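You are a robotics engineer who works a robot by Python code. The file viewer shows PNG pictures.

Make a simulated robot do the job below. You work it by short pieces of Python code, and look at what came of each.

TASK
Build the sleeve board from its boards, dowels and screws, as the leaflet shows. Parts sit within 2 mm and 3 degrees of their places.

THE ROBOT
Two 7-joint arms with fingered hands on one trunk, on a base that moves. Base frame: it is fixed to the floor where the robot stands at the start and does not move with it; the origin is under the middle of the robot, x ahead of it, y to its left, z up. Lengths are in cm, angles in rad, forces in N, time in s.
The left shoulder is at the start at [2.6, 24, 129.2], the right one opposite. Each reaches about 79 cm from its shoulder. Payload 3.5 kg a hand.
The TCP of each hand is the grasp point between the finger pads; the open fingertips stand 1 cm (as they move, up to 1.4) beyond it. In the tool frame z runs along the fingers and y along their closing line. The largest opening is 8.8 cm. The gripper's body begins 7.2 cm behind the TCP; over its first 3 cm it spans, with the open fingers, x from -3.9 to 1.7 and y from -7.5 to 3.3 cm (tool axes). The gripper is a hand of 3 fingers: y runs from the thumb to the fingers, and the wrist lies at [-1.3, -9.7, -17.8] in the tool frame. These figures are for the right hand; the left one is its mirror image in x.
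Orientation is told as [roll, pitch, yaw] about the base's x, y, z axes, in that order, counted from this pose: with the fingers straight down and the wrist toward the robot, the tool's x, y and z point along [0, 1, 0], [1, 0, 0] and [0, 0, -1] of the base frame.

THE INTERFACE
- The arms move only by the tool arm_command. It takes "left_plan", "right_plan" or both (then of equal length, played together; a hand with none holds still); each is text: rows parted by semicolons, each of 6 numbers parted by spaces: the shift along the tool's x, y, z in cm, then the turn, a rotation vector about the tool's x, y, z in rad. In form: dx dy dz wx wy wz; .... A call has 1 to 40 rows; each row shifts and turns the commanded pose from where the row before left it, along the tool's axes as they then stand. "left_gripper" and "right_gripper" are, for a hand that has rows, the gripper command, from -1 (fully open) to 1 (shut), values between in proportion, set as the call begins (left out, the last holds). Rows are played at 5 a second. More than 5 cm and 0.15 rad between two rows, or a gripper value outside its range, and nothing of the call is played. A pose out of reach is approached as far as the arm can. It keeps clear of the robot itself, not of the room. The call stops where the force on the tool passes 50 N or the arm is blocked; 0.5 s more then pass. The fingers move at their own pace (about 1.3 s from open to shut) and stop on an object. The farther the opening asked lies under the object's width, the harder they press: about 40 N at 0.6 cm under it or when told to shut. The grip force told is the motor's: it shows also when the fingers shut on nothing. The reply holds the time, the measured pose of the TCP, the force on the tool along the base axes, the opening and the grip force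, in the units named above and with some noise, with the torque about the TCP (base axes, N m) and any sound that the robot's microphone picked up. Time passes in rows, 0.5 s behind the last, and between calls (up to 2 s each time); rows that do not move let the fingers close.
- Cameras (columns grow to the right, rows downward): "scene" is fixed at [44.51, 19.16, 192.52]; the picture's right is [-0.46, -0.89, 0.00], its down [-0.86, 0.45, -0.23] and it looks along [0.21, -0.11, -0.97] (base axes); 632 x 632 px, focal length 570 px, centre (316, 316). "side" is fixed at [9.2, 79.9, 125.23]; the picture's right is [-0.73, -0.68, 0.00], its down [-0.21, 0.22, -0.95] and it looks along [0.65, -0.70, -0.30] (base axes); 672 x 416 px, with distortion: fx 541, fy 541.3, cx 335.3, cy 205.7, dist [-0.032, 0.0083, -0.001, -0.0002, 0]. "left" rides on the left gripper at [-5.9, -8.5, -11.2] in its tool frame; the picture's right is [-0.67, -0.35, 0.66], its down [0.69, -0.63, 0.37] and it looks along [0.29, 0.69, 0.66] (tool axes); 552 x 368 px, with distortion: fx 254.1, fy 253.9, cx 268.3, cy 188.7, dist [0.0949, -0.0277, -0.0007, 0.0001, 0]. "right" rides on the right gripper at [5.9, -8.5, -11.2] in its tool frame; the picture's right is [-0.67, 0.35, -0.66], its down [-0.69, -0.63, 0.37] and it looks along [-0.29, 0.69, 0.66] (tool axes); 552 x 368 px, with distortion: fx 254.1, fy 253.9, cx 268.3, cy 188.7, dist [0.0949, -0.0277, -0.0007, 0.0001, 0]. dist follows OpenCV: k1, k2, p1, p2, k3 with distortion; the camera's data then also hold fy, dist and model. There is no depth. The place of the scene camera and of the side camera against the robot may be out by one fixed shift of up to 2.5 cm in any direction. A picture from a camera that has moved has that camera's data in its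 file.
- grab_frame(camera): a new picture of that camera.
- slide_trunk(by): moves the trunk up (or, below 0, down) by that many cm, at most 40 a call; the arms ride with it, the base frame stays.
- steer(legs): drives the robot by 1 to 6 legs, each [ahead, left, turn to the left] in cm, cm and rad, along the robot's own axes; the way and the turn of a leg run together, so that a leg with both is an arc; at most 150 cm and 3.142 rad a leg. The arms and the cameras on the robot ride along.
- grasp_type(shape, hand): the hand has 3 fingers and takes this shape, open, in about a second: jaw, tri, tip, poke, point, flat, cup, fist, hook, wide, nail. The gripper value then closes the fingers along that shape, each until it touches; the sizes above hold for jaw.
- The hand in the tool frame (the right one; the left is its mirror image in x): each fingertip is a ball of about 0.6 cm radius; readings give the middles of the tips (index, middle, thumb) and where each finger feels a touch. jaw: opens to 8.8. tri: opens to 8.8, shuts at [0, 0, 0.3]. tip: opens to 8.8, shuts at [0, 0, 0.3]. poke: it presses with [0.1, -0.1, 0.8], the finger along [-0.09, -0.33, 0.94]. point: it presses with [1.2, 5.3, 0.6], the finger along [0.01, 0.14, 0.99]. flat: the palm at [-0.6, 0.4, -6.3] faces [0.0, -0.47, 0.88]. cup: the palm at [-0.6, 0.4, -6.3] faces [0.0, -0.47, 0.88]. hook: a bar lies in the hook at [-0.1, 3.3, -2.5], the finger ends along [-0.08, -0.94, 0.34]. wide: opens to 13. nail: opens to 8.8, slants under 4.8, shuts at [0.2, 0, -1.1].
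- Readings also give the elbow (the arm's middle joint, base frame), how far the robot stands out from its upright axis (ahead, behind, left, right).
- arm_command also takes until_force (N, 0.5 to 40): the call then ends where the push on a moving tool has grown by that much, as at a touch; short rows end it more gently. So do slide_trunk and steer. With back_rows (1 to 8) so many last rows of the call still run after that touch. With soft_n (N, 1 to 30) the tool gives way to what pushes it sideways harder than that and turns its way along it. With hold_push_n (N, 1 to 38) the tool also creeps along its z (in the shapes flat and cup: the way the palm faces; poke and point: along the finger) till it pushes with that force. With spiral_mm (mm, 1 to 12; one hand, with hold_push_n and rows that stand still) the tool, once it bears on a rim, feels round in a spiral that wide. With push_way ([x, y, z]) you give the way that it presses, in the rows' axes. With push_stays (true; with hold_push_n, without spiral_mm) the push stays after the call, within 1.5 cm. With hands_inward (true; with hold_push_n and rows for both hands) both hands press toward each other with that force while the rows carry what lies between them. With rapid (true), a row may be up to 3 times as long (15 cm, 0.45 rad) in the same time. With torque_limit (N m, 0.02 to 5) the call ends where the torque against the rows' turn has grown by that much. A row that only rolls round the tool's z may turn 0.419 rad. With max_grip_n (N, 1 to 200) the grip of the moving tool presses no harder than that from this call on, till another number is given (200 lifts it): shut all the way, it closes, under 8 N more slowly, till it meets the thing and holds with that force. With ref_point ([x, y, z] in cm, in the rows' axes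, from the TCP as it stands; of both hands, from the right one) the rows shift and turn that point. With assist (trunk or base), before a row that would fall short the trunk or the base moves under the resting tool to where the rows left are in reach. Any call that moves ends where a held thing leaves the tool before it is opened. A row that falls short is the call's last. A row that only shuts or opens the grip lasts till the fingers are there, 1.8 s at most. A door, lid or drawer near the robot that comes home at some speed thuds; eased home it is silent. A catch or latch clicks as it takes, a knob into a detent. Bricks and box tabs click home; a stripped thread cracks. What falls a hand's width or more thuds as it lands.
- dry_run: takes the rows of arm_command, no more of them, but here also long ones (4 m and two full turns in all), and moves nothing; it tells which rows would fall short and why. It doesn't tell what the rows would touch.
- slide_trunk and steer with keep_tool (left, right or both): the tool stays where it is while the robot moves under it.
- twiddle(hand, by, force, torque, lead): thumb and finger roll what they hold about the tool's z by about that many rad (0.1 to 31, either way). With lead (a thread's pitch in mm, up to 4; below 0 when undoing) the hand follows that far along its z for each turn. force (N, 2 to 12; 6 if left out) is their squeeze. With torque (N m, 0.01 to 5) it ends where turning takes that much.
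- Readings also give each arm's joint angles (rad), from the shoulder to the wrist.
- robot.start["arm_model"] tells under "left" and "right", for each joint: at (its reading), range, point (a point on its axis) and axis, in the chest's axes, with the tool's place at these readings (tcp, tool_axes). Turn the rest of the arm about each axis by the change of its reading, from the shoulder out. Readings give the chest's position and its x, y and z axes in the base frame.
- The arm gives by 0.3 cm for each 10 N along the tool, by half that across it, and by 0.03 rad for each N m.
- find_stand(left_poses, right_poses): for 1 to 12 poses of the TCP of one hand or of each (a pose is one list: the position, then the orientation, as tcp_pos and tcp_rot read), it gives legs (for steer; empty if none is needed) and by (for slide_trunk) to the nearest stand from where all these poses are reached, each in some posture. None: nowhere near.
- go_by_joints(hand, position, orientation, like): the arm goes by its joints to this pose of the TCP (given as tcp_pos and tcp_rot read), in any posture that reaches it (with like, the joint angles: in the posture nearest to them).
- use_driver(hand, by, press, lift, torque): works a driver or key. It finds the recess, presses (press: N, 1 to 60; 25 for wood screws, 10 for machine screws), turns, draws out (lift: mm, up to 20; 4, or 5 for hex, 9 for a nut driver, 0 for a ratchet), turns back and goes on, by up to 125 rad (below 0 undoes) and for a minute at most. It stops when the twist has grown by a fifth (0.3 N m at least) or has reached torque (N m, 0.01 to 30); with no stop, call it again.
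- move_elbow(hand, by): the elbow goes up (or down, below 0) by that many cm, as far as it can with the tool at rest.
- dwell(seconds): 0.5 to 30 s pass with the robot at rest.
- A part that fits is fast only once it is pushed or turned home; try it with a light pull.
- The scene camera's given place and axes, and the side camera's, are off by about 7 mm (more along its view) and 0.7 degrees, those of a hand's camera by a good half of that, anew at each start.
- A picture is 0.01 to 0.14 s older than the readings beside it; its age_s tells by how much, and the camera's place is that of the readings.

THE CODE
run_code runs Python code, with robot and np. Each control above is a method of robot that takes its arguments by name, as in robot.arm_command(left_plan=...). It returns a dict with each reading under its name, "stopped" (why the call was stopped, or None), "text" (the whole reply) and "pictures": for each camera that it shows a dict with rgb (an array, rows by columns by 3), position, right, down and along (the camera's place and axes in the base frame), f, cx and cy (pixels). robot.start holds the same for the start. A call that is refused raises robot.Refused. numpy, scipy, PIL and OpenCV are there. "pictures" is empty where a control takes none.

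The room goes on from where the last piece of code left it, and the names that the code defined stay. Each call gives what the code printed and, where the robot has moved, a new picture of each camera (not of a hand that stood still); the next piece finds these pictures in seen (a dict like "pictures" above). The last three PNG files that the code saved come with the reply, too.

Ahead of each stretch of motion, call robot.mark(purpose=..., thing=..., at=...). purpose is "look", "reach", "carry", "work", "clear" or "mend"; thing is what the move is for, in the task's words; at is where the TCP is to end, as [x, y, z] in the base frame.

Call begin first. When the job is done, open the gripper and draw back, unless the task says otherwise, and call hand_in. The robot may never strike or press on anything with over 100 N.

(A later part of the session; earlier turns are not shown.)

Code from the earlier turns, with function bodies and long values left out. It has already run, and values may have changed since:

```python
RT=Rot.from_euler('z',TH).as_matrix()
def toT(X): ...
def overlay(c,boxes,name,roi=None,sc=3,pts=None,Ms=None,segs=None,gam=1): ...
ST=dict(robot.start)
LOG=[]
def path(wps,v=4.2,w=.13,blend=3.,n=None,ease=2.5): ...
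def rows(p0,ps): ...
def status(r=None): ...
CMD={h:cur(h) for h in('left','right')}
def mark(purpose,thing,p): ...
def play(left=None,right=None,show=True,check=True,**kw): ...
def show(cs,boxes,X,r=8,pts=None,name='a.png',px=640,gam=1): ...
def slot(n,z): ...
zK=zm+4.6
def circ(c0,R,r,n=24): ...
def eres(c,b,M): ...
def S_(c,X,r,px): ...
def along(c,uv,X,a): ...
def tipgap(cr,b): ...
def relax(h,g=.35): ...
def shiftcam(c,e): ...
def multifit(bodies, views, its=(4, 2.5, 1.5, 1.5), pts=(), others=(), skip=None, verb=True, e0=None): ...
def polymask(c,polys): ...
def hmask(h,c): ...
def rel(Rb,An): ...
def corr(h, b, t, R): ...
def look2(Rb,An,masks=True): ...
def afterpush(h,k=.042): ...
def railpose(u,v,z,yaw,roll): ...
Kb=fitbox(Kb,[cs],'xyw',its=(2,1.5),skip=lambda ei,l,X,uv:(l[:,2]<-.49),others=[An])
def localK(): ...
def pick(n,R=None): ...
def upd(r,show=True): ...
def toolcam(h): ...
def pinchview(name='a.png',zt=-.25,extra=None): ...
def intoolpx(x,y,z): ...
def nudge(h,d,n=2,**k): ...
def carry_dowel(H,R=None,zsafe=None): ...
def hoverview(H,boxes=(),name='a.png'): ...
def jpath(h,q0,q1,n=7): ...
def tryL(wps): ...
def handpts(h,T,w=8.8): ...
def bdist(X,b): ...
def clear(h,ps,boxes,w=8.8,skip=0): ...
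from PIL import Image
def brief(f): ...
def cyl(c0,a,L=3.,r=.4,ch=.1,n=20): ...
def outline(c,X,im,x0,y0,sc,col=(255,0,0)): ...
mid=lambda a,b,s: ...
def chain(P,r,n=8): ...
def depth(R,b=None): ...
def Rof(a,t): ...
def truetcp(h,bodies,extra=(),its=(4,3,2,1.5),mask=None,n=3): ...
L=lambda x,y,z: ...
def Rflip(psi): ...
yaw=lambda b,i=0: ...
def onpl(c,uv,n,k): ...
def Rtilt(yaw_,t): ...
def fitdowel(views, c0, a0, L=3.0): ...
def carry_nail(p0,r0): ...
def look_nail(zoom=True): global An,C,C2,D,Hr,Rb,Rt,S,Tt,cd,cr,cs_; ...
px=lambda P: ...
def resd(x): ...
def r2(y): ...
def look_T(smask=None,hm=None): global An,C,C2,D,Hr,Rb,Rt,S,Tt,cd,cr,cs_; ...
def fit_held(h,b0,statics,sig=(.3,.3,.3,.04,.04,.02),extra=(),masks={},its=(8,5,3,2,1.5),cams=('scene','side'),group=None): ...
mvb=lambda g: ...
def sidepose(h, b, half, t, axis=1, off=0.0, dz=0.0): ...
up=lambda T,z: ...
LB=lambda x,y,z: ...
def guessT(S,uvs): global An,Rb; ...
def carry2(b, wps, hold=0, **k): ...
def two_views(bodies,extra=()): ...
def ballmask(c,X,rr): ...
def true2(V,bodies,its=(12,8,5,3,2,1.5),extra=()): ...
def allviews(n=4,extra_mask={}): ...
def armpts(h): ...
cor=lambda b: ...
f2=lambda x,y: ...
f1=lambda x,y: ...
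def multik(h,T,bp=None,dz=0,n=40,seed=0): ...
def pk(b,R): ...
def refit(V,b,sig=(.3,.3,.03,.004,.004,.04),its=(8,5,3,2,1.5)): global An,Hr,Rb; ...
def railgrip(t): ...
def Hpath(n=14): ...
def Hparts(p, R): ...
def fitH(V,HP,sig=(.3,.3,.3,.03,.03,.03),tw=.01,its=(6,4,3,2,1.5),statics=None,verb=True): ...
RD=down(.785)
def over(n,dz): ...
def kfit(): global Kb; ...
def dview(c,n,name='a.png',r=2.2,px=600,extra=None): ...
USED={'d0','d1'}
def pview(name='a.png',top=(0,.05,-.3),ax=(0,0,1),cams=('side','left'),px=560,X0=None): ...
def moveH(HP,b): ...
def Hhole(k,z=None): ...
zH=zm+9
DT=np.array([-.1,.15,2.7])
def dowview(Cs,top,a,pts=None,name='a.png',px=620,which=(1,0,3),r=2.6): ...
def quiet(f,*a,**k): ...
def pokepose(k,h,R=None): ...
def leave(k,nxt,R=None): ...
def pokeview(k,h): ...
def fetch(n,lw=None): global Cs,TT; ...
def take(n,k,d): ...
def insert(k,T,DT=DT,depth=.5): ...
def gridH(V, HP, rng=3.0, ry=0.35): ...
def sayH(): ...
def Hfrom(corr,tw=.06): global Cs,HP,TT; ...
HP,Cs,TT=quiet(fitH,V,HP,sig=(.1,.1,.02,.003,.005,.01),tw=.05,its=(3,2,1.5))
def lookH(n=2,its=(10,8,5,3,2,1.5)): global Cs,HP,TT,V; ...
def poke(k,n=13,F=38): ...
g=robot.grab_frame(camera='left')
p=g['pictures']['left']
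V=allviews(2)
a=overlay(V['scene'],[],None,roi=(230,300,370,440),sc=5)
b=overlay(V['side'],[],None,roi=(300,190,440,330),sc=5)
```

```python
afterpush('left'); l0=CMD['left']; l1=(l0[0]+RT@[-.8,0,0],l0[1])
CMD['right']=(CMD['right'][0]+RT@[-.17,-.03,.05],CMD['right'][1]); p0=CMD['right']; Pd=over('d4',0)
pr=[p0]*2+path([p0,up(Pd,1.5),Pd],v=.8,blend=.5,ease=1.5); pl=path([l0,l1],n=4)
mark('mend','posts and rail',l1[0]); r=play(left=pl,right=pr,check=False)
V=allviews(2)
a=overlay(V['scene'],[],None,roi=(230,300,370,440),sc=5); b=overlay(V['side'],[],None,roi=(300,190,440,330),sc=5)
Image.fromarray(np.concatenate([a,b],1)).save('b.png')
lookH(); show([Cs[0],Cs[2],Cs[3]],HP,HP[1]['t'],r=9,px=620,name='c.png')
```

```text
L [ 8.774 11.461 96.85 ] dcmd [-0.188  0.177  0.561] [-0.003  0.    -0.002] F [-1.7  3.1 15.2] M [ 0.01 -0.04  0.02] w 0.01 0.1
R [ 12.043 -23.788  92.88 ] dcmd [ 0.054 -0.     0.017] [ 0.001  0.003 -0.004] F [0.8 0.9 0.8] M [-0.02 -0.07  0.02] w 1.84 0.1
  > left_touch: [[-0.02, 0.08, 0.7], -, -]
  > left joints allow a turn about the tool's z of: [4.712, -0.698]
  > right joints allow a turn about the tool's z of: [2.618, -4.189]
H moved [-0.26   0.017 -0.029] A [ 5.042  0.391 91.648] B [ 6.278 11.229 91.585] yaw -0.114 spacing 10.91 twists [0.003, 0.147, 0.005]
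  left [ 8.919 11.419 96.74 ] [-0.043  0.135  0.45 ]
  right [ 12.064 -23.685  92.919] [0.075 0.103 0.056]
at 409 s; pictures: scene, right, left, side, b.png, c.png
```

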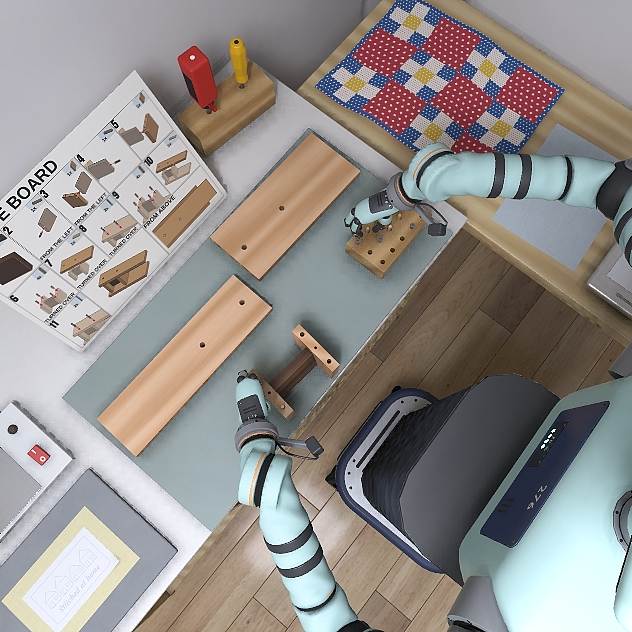

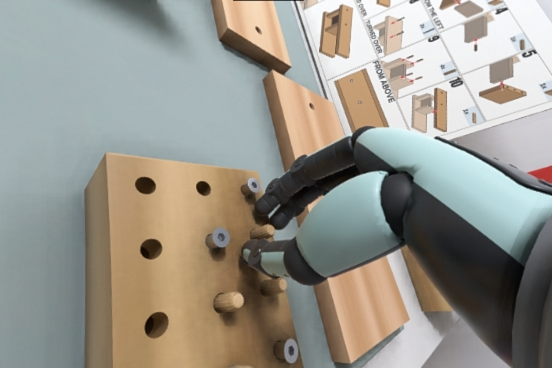

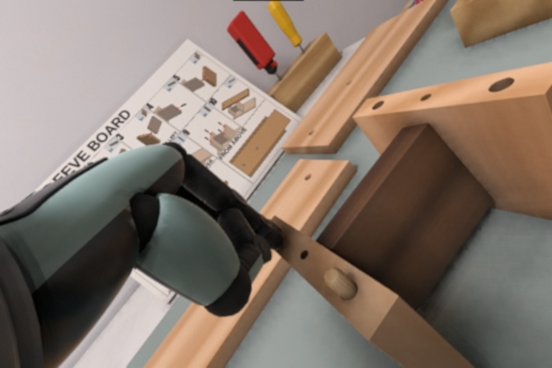

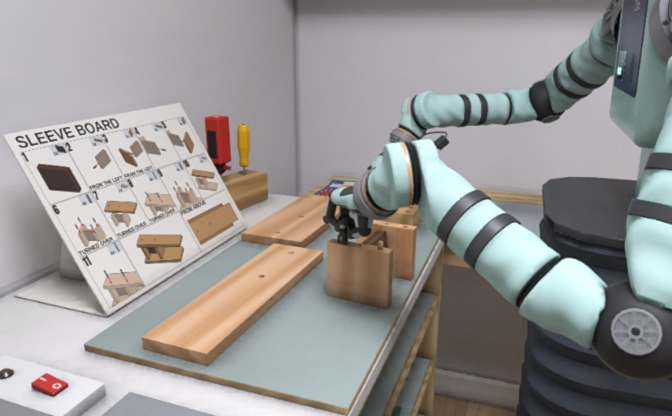

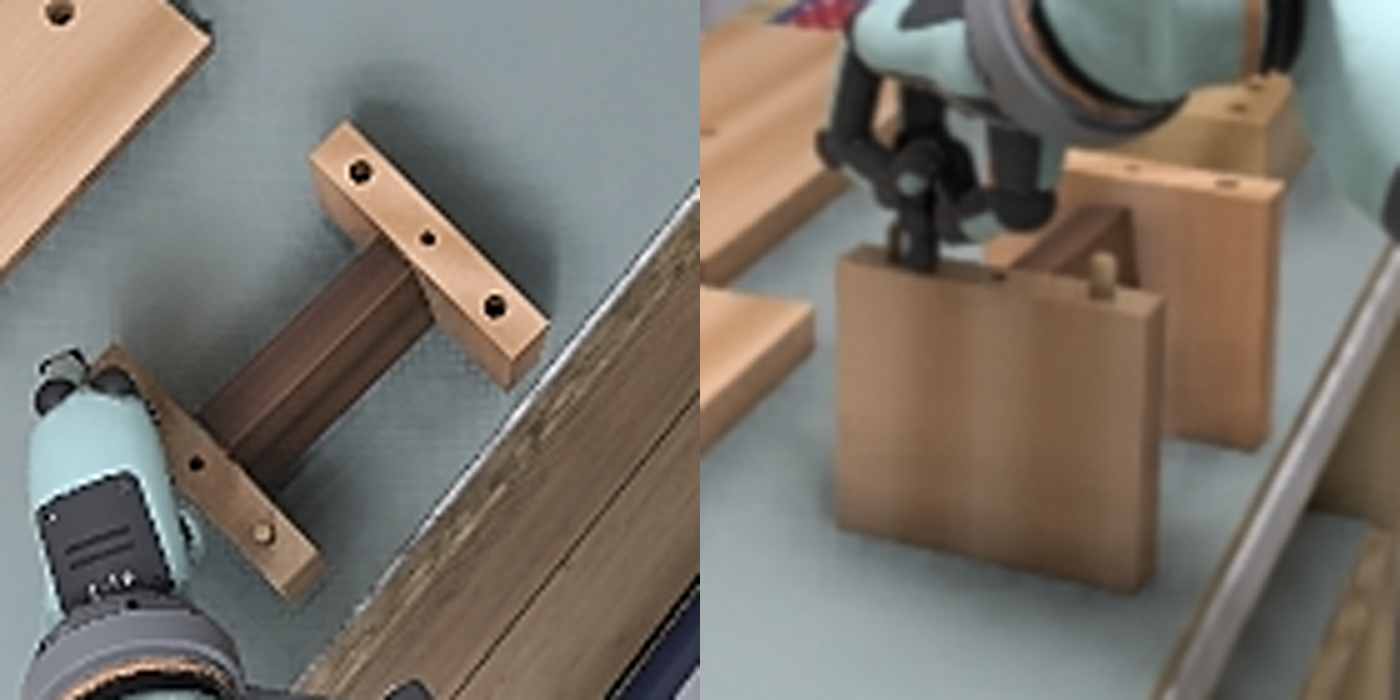

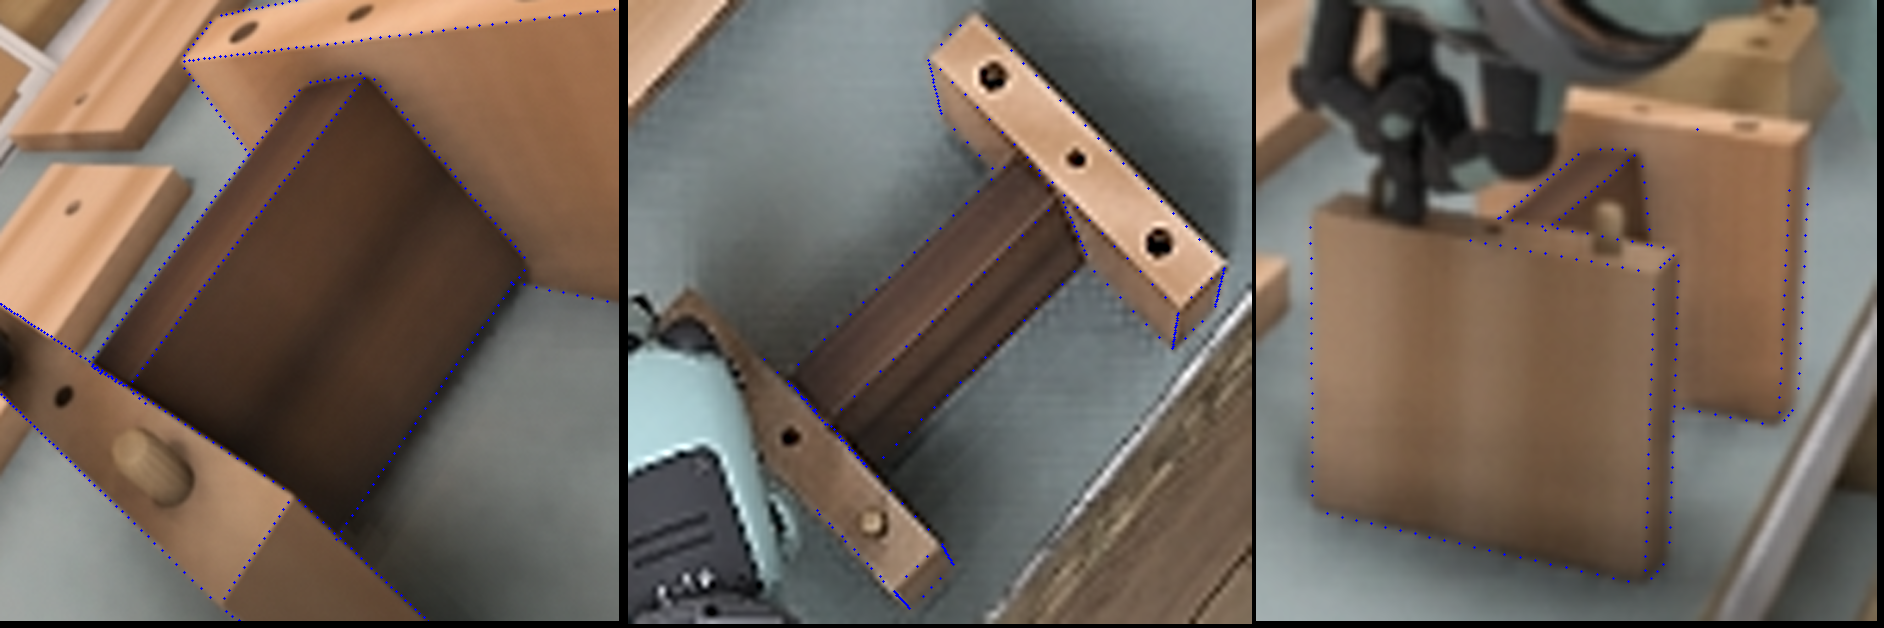

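```python
Cs,TT=quiet(kfit); d=(slot('d4',zK+1.35)-TT['right'][0])@TT['right'][1]; print(d); dview(Cs[1],'d4',r=2.5,px=500,name='k.png')
Pv=(Hhole('Af',zH+.7)-RD@DT,RD); print(robot.dry_run(right_plan=rows(CMD['right'],[up(CMD['right'],8),up(Pv,1.5),Pv,up(Pv,-1.3)]))['text'].split('\n')[0])
Pv=(Hhole('An',zH+.7)-RD@DT,RD); print(robot.dry_run(right_plan=rows(CMD['right'],[up(CMD['right'],8),up(Pv,1.5),Pv,up(Pv,-1.3)]))['text'].split('\n')[0])
```

```text
[ 0.027  0.005 -0.191]
every row is in reach
every row is in reach
at 409 s; pictures: scene, side, k.png
```

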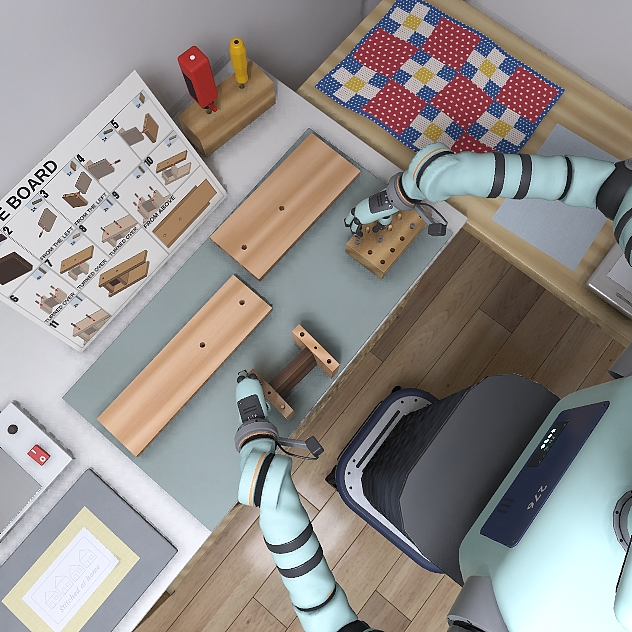

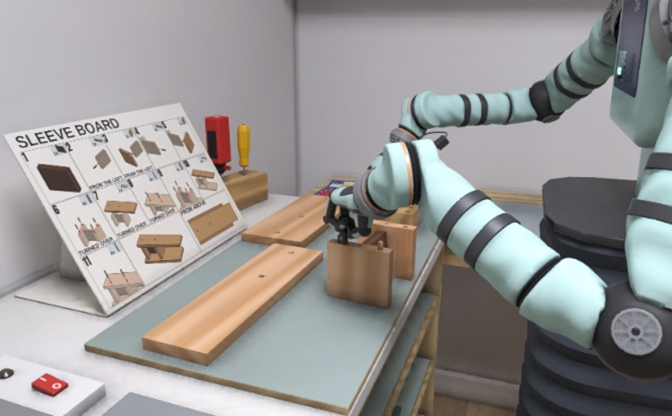

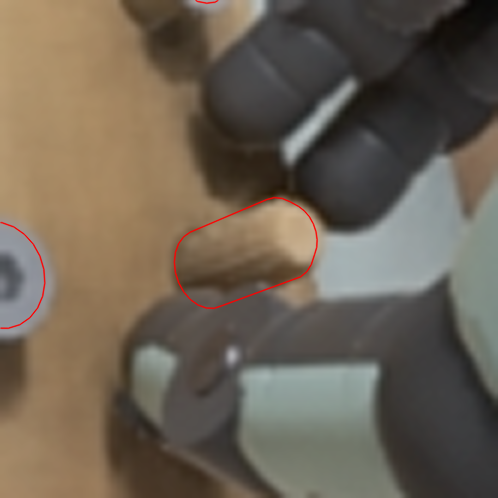

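```python
DT=np.array([-.07,.18,2.69])
def take(n,k,d):
    CMD['right']=(CMD['right'][0]+.8*(TT['right'][0]-CMD['right'][0]),CMD['right'][1])
    p0=CMD['right']; P=(p0[0]+p0[1]@(d-[-.02,.08,-.3]),p0[1]); Pv=(Hhole(k,zH+.7)-RD@DT+RT@[-.04,.08,0],RD)
    pr=[P]*6+[up(P,.5),up(P,1.6)]+path([up(P,1.6),up(P,4),((P[0]+Pv[0])/2*[1,1,0]+[0,0,101.5],RD),(Pv[0]+RT@[0,-2.5,1.5],RD),Pv],v=4.2,blend=2,ease=1.5)
    mark('carry','dowel',Pv[0]); r=play(right=pr,right_gripper=1,max_grip_n=5,check=False,show=False); USED.add(n)
    print(r.get('stopped'),ST['right_fingertips'],ST.get('right_touch'),ST['clock'],ST['left_contact_force']); lookH(its=(14,10,8,5,3,2,1.5))
    T=TT['right']; dowview(Cs,T[0]+T[1]@(DT-[0,0,3]),T[1][:,2],[circ(Hhole(k),RT,.42)])
take('d4','Af',d)
```

```text
None [[0.73, 0.19, 0.27], [-0.77, 0.51, 0.4], [0.03, -0.67, 0.29]] [[0.33, 0.16, 0.27], [-0.41, 0.34, 0.36], [-0.04, -0.34, 0.34]] 413.1 [-2.2, 0.0, 14.0]
H moved [ 0.007 -0.005  0.022] A [ 5.084  0.36  91.625] B [ 6.304 11.224 91.622] yaw -0.112 spacing 10.93 twists [-0.002, 0.159, 0.001]
  left [ 8.878 11.381 96.742] [-0.084  0.097  0.453]
  right [ 8.269  0.113 99.498] [ 0.15   0.072 -0.006]
at 413 s; pictures: scene, right, side, a.png
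```

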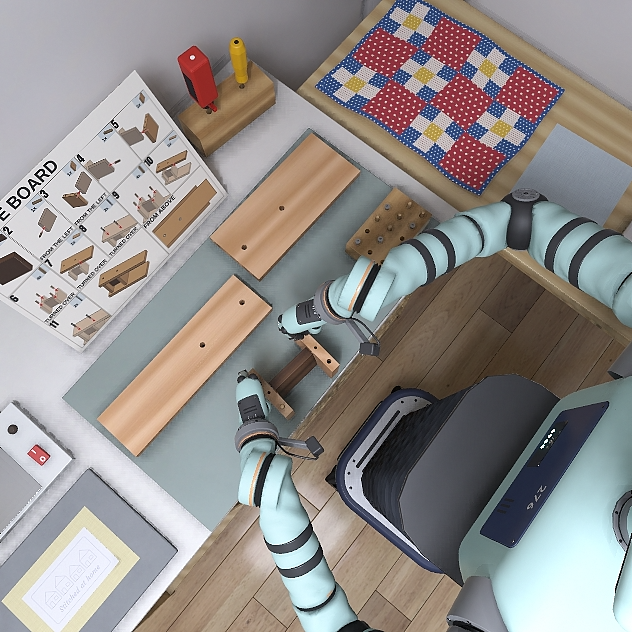

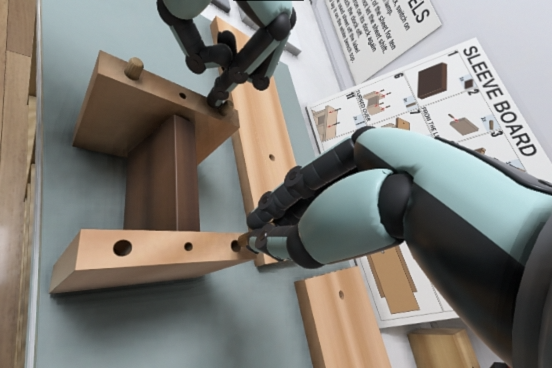

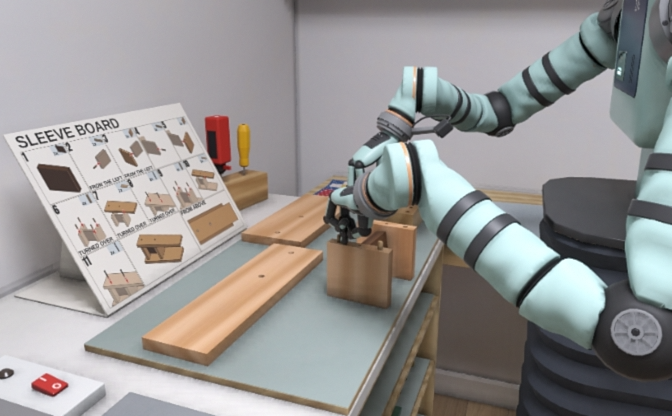

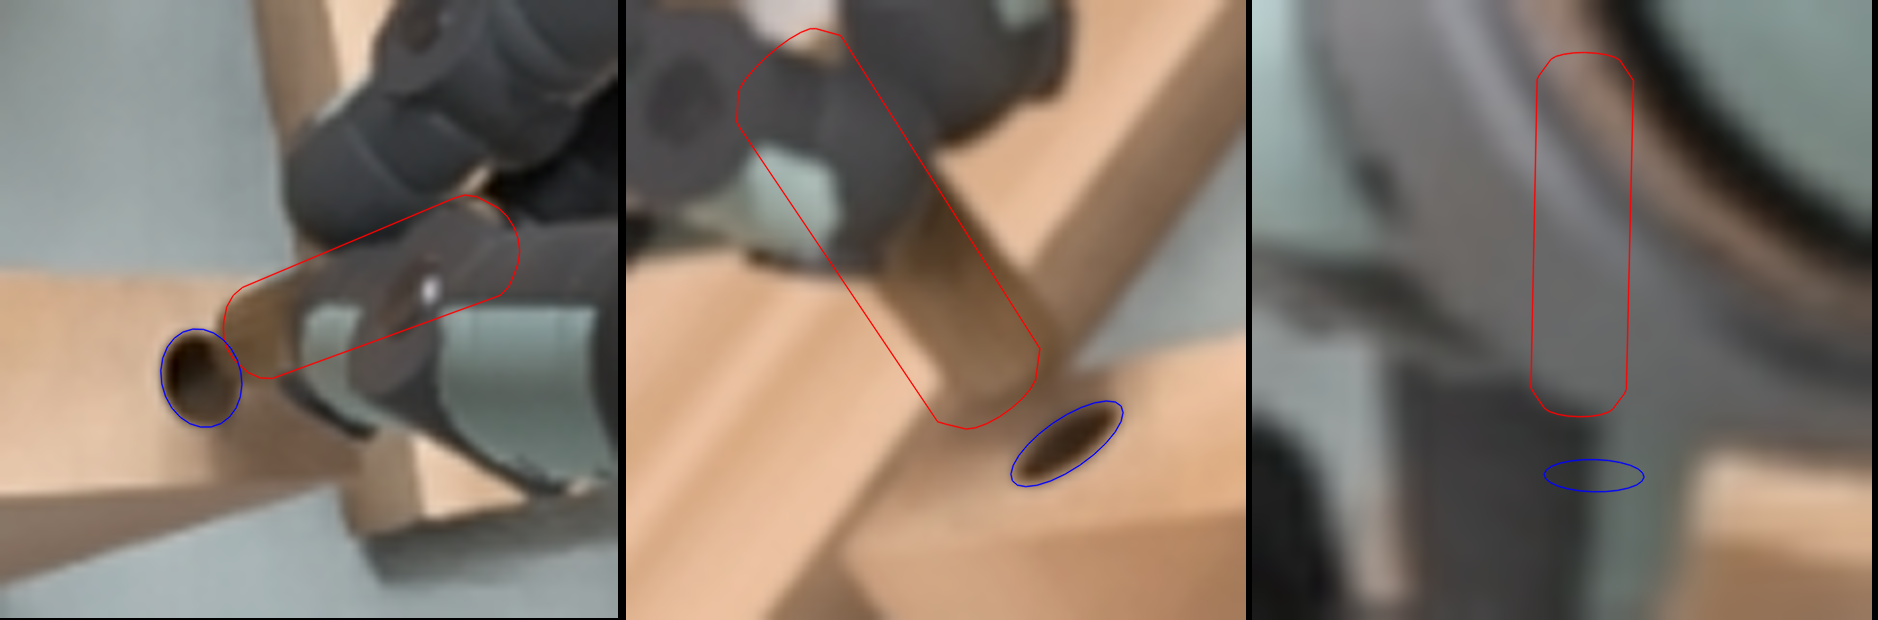

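```python
insert('Af',TT['right'],np.array([-.03,.06,2.62]))
```

```text
correction [ 0.021 -0.144 -0.764]
None [0.4, 0.4, 3.5]
H moved [-0.01  -0.     0.007] A [ 5.073  0.354 91.636] B [ 6.328 11.19  91.616] yaw -0.114 spacing 10.91 twists [-0.002, 0.16, 0.0]
  left [ 8.768 11.408 96.806] [-0.194  0.124  0.516]
  right [ 8.267 -0.133 98.322] [ 0.127 -0.03   0.083]
at 414 s; pictures: scene, right, side, a.png
```

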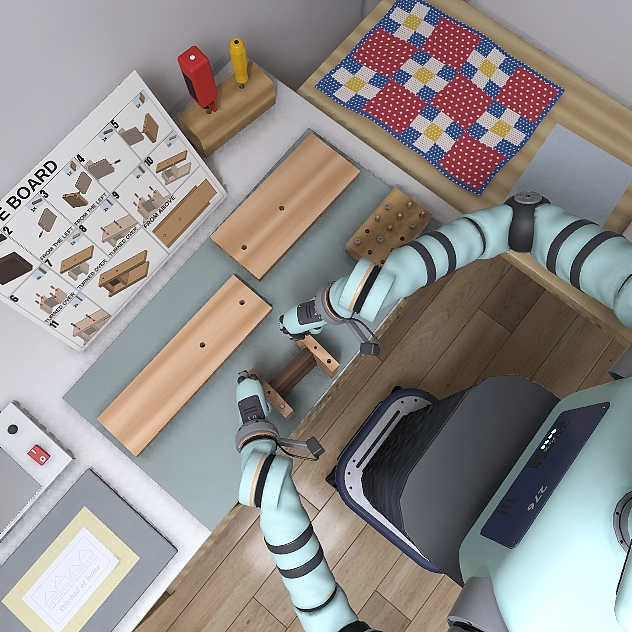

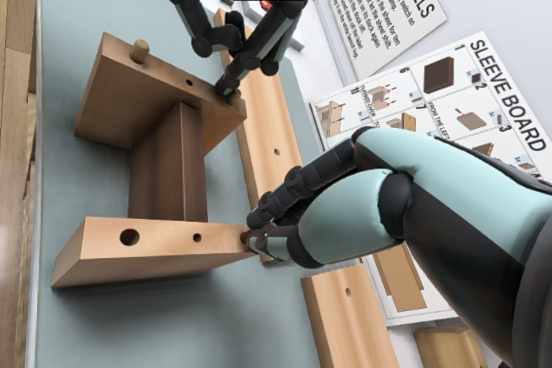

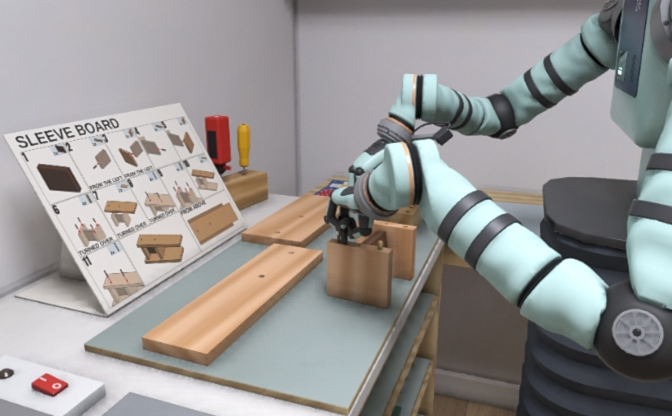

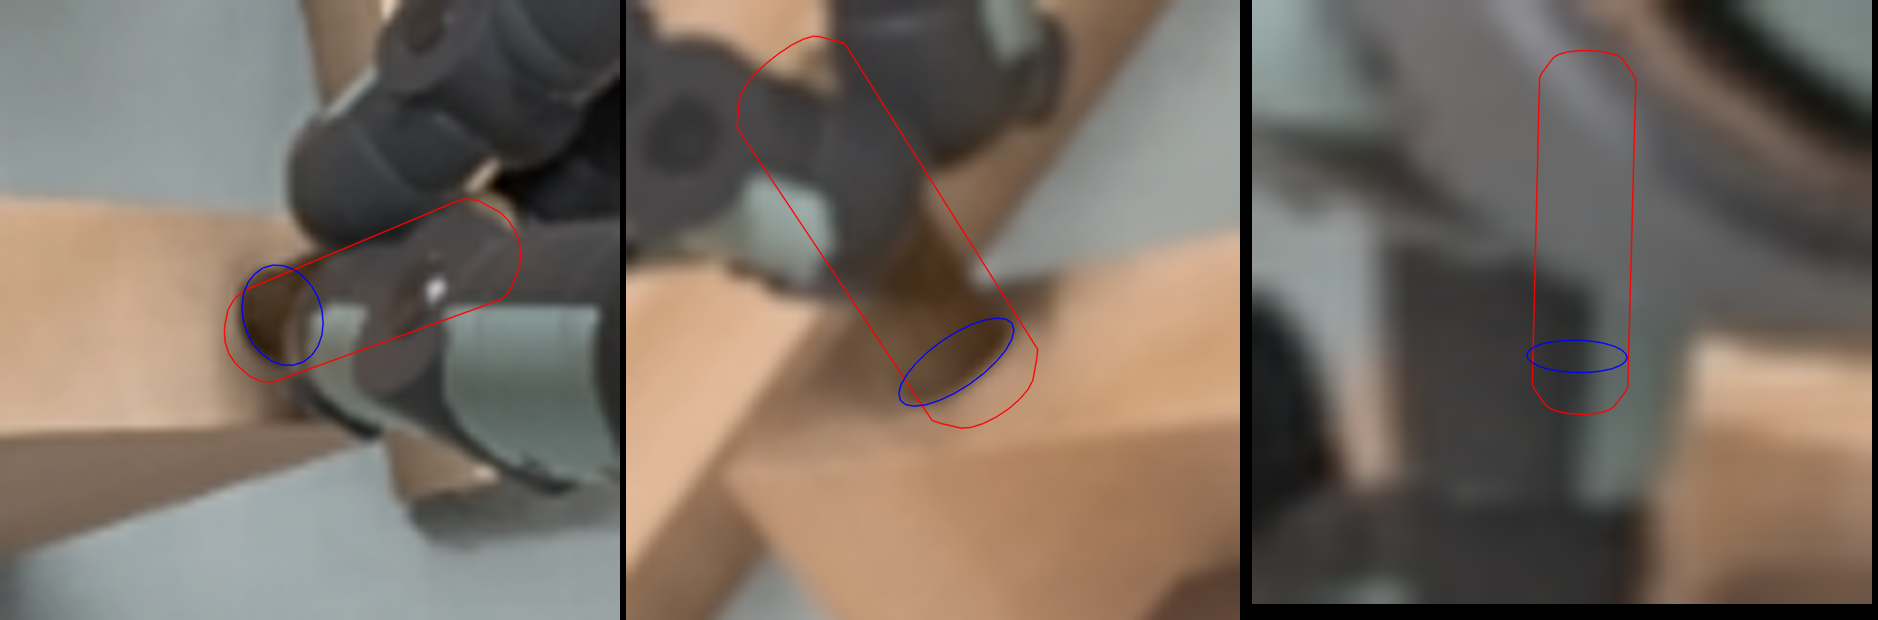

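```python
def next_dowel(n):
    global Cs,TT
    p0=CMD['right']; Pd=over(n,0); Po=over(n,2.3)
    pr=[p0]+path([p0,up(p0,3),(Po[0]+RT@[0,5,4],Po[1]),Po],v=4.2,blend=2,ease=1.5)+path([Po,Pd],n=4,ease=1)
    mark('reach','dowel',Pd[0]); r=play(right=pr,right_gripper=1-2*1.7/8.8,check=False,show=False)
    Cs,TT=quiet(kfit); d=(slot(n,zK+1.35)-TT['right'][0])@TT['right'][1]; print(r.get('stopped'),'K',toT(Kb['t']),'dowel in tool',d,'F',ST['right_contact_force'],ST['left_contact_force'])
    dview(Cs[1],n,r=2.5,px=500,name='k.png'); return d
d=next_dowel('d5')
```

```text
None K [  9.057 -26.693  89.433] dowel in tool [ 0.057  0.06  -0.283] F [0.7, 0.4, -0.1] [-3.4, 1.6, 13.7]
at 419 s; pictures: scene, right, side, k.png
```

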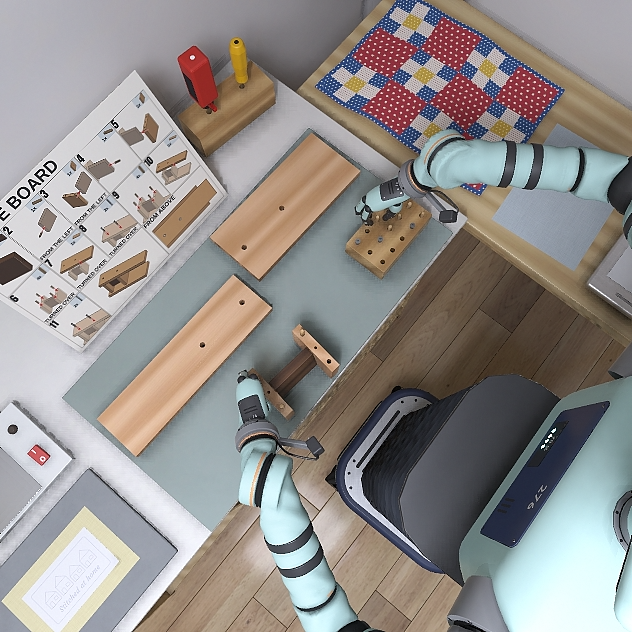

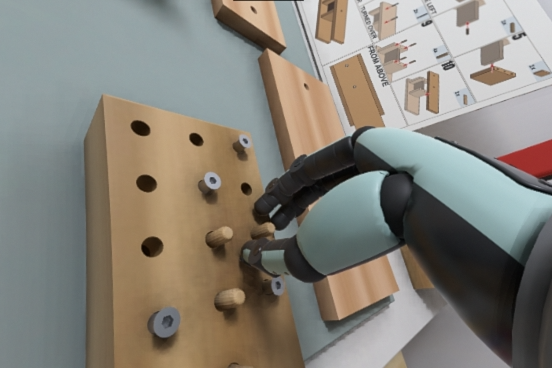

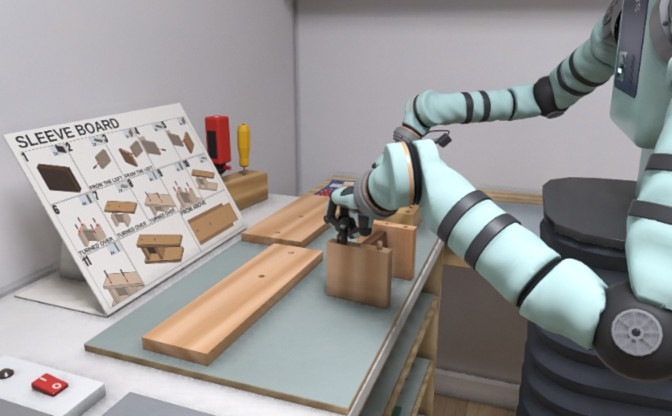

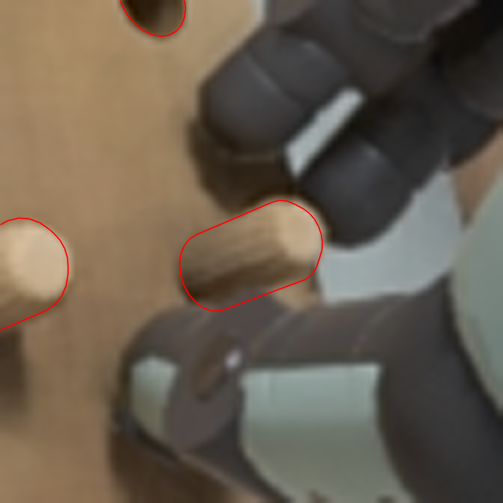

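```python
DT=np.array([-.05,.13,2.67]); take('d5','An',d)
```

```text
None [[0.64, 0.22, 0.24], [-0.77, 0.64, 0.42], [0.15, -0.53, 0.28]] [[0.35, 0.22, 0.42], [-0.43, 0.49, 0.4], [0.0, -0.19, 0.29]] 423.8 [3.3, -3.0, 16.1]
H moved [-0.025  0.213  0.115] A [ 5.076  0.566 91.753] B [ 6.345 11.376 91.6  ] yaw -0.115 spacing 10.88 twists [0.001, 0.146, 0.004]
  left [ 9.066 11.198 96.777] [ 0.104 -0.086  0.487]
  right [ 1.635  0.708 99.366] [ 0.017 -0.047 -0.117]
at 424 s; pictures: scene, right, side, a.png
```

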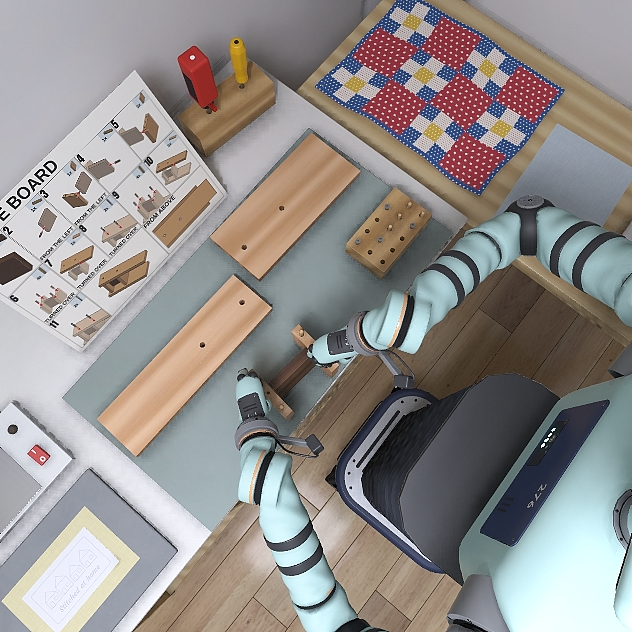

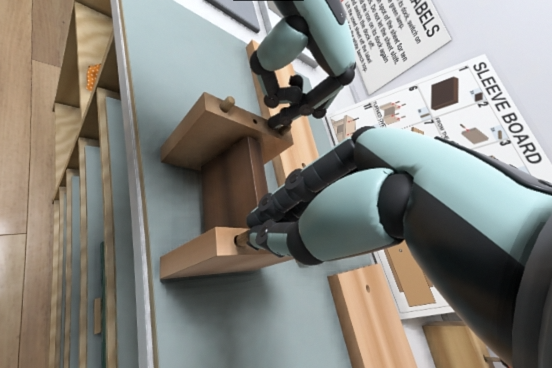

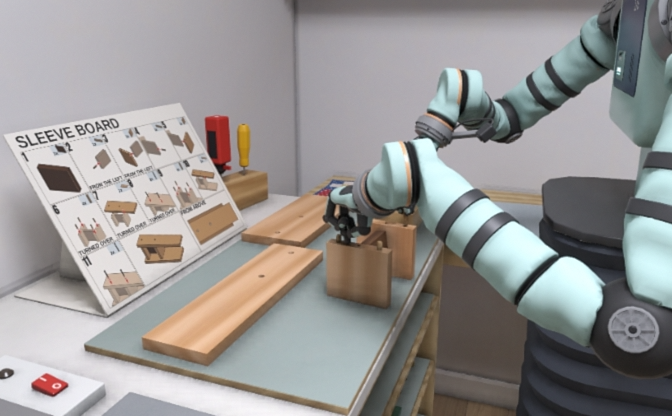

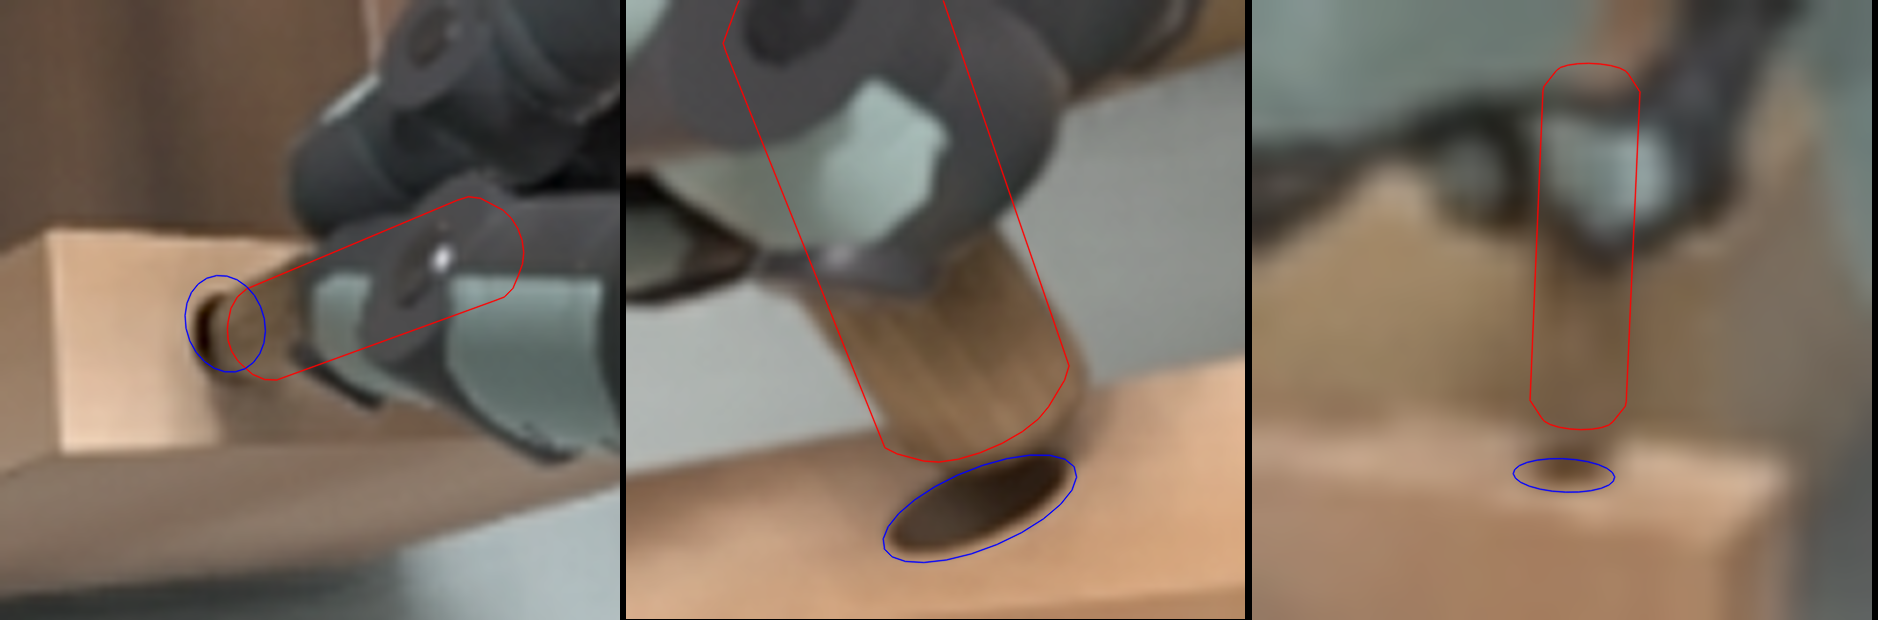

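```python
insert('An',TT['right'],np.array([.02,.06,2.7]))
```

```text
correction [ 0.145  0.214 -0.553]
None [0.1, -0.2, 5.7]
H moved [ 0.022 -0.099 -0.081] A [ 5.068  0.442 91.648] B [ 6.321 11.313 91.628] yaw -0.114 spacing 10.94 twists [-0.001, 0.145, 0.002]
  left [ 8.876 11.23  96.813] [-0.085 -0.054  0.524]
  right [ 1.78   1.1   98.744] [0.016 0.131 0.313]
at 425 s; pictures: scene, right, side, a.png
```

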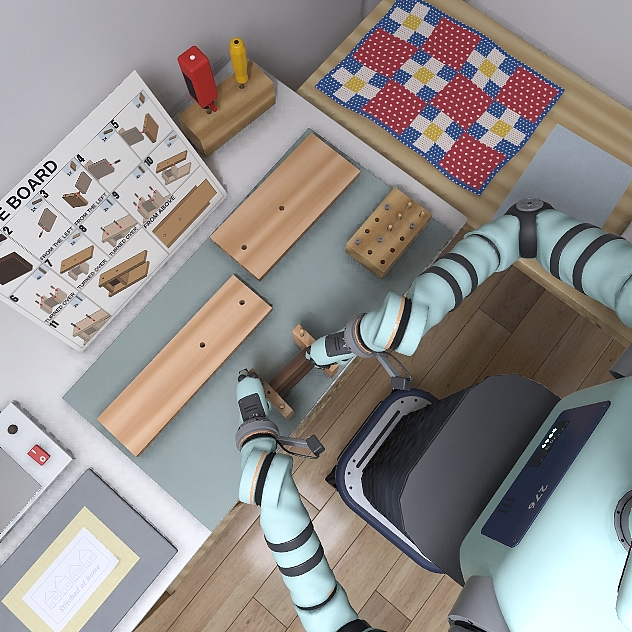

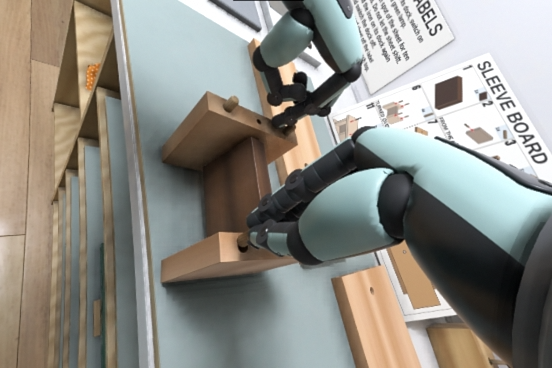

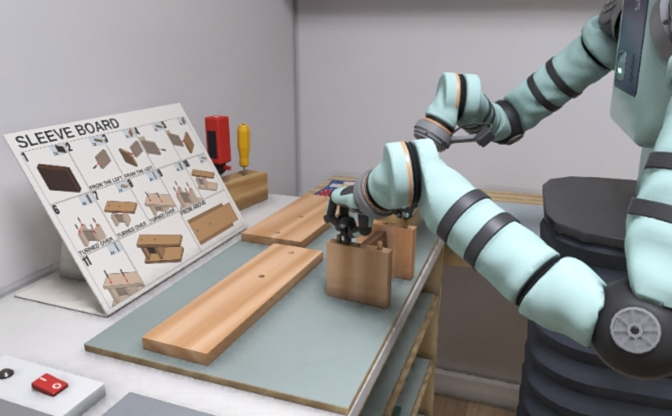

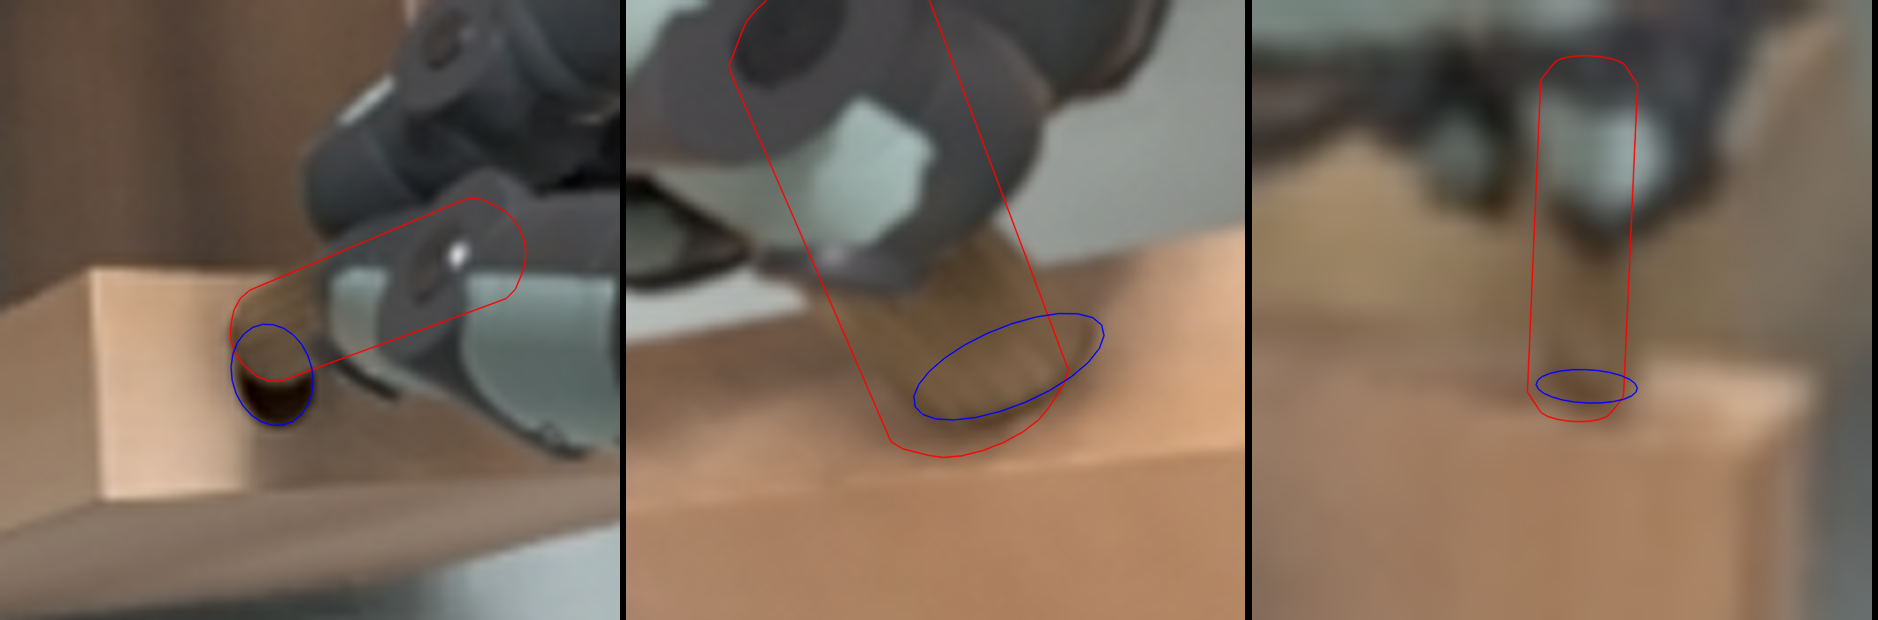

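```python
p0=CMD['right']; P=(p0[0]+RT@[-.02,-.33,0],p0[1])
mark('mend','dowel',P[0]); r=play(right=[up(p0,.65),up(P,.7),up(P,.65),up(P,.35),up(P,.05),up(P,-.15)],check=False,show=False); print(r.get('stopped'),ST['right_contact_force'],ST['right_fingertips'])
lookH(); T=TT['right']; dowview(Cs,T[0]+T[1]@[.02,.06,-.3],T[1][:,2],[circ(Hhole('An'),RT,.42)])
```

```text
None [0.4, -0.4, -0.7] [[0.64, 0.22, 0.24], [-0.77, 0.64, 0.42], [0.17, -0.53, 0.09]]
H moved [0.016 0.02  0.01 ] A [ 5.06   0.493 91.692] B [ 6.341 11.319 91.61 ] yaw -0.118 spacing 10.90 twists [-0.005, 0.145, 0.003]
  left [ 8.913 11.249 96.798] [-0.048 -0.035  0.509]
  right [ 1.843  0.672 98.329] [0.099 0.033 0.048]
at 427 s; pictures: scene, right, side, a.png
```

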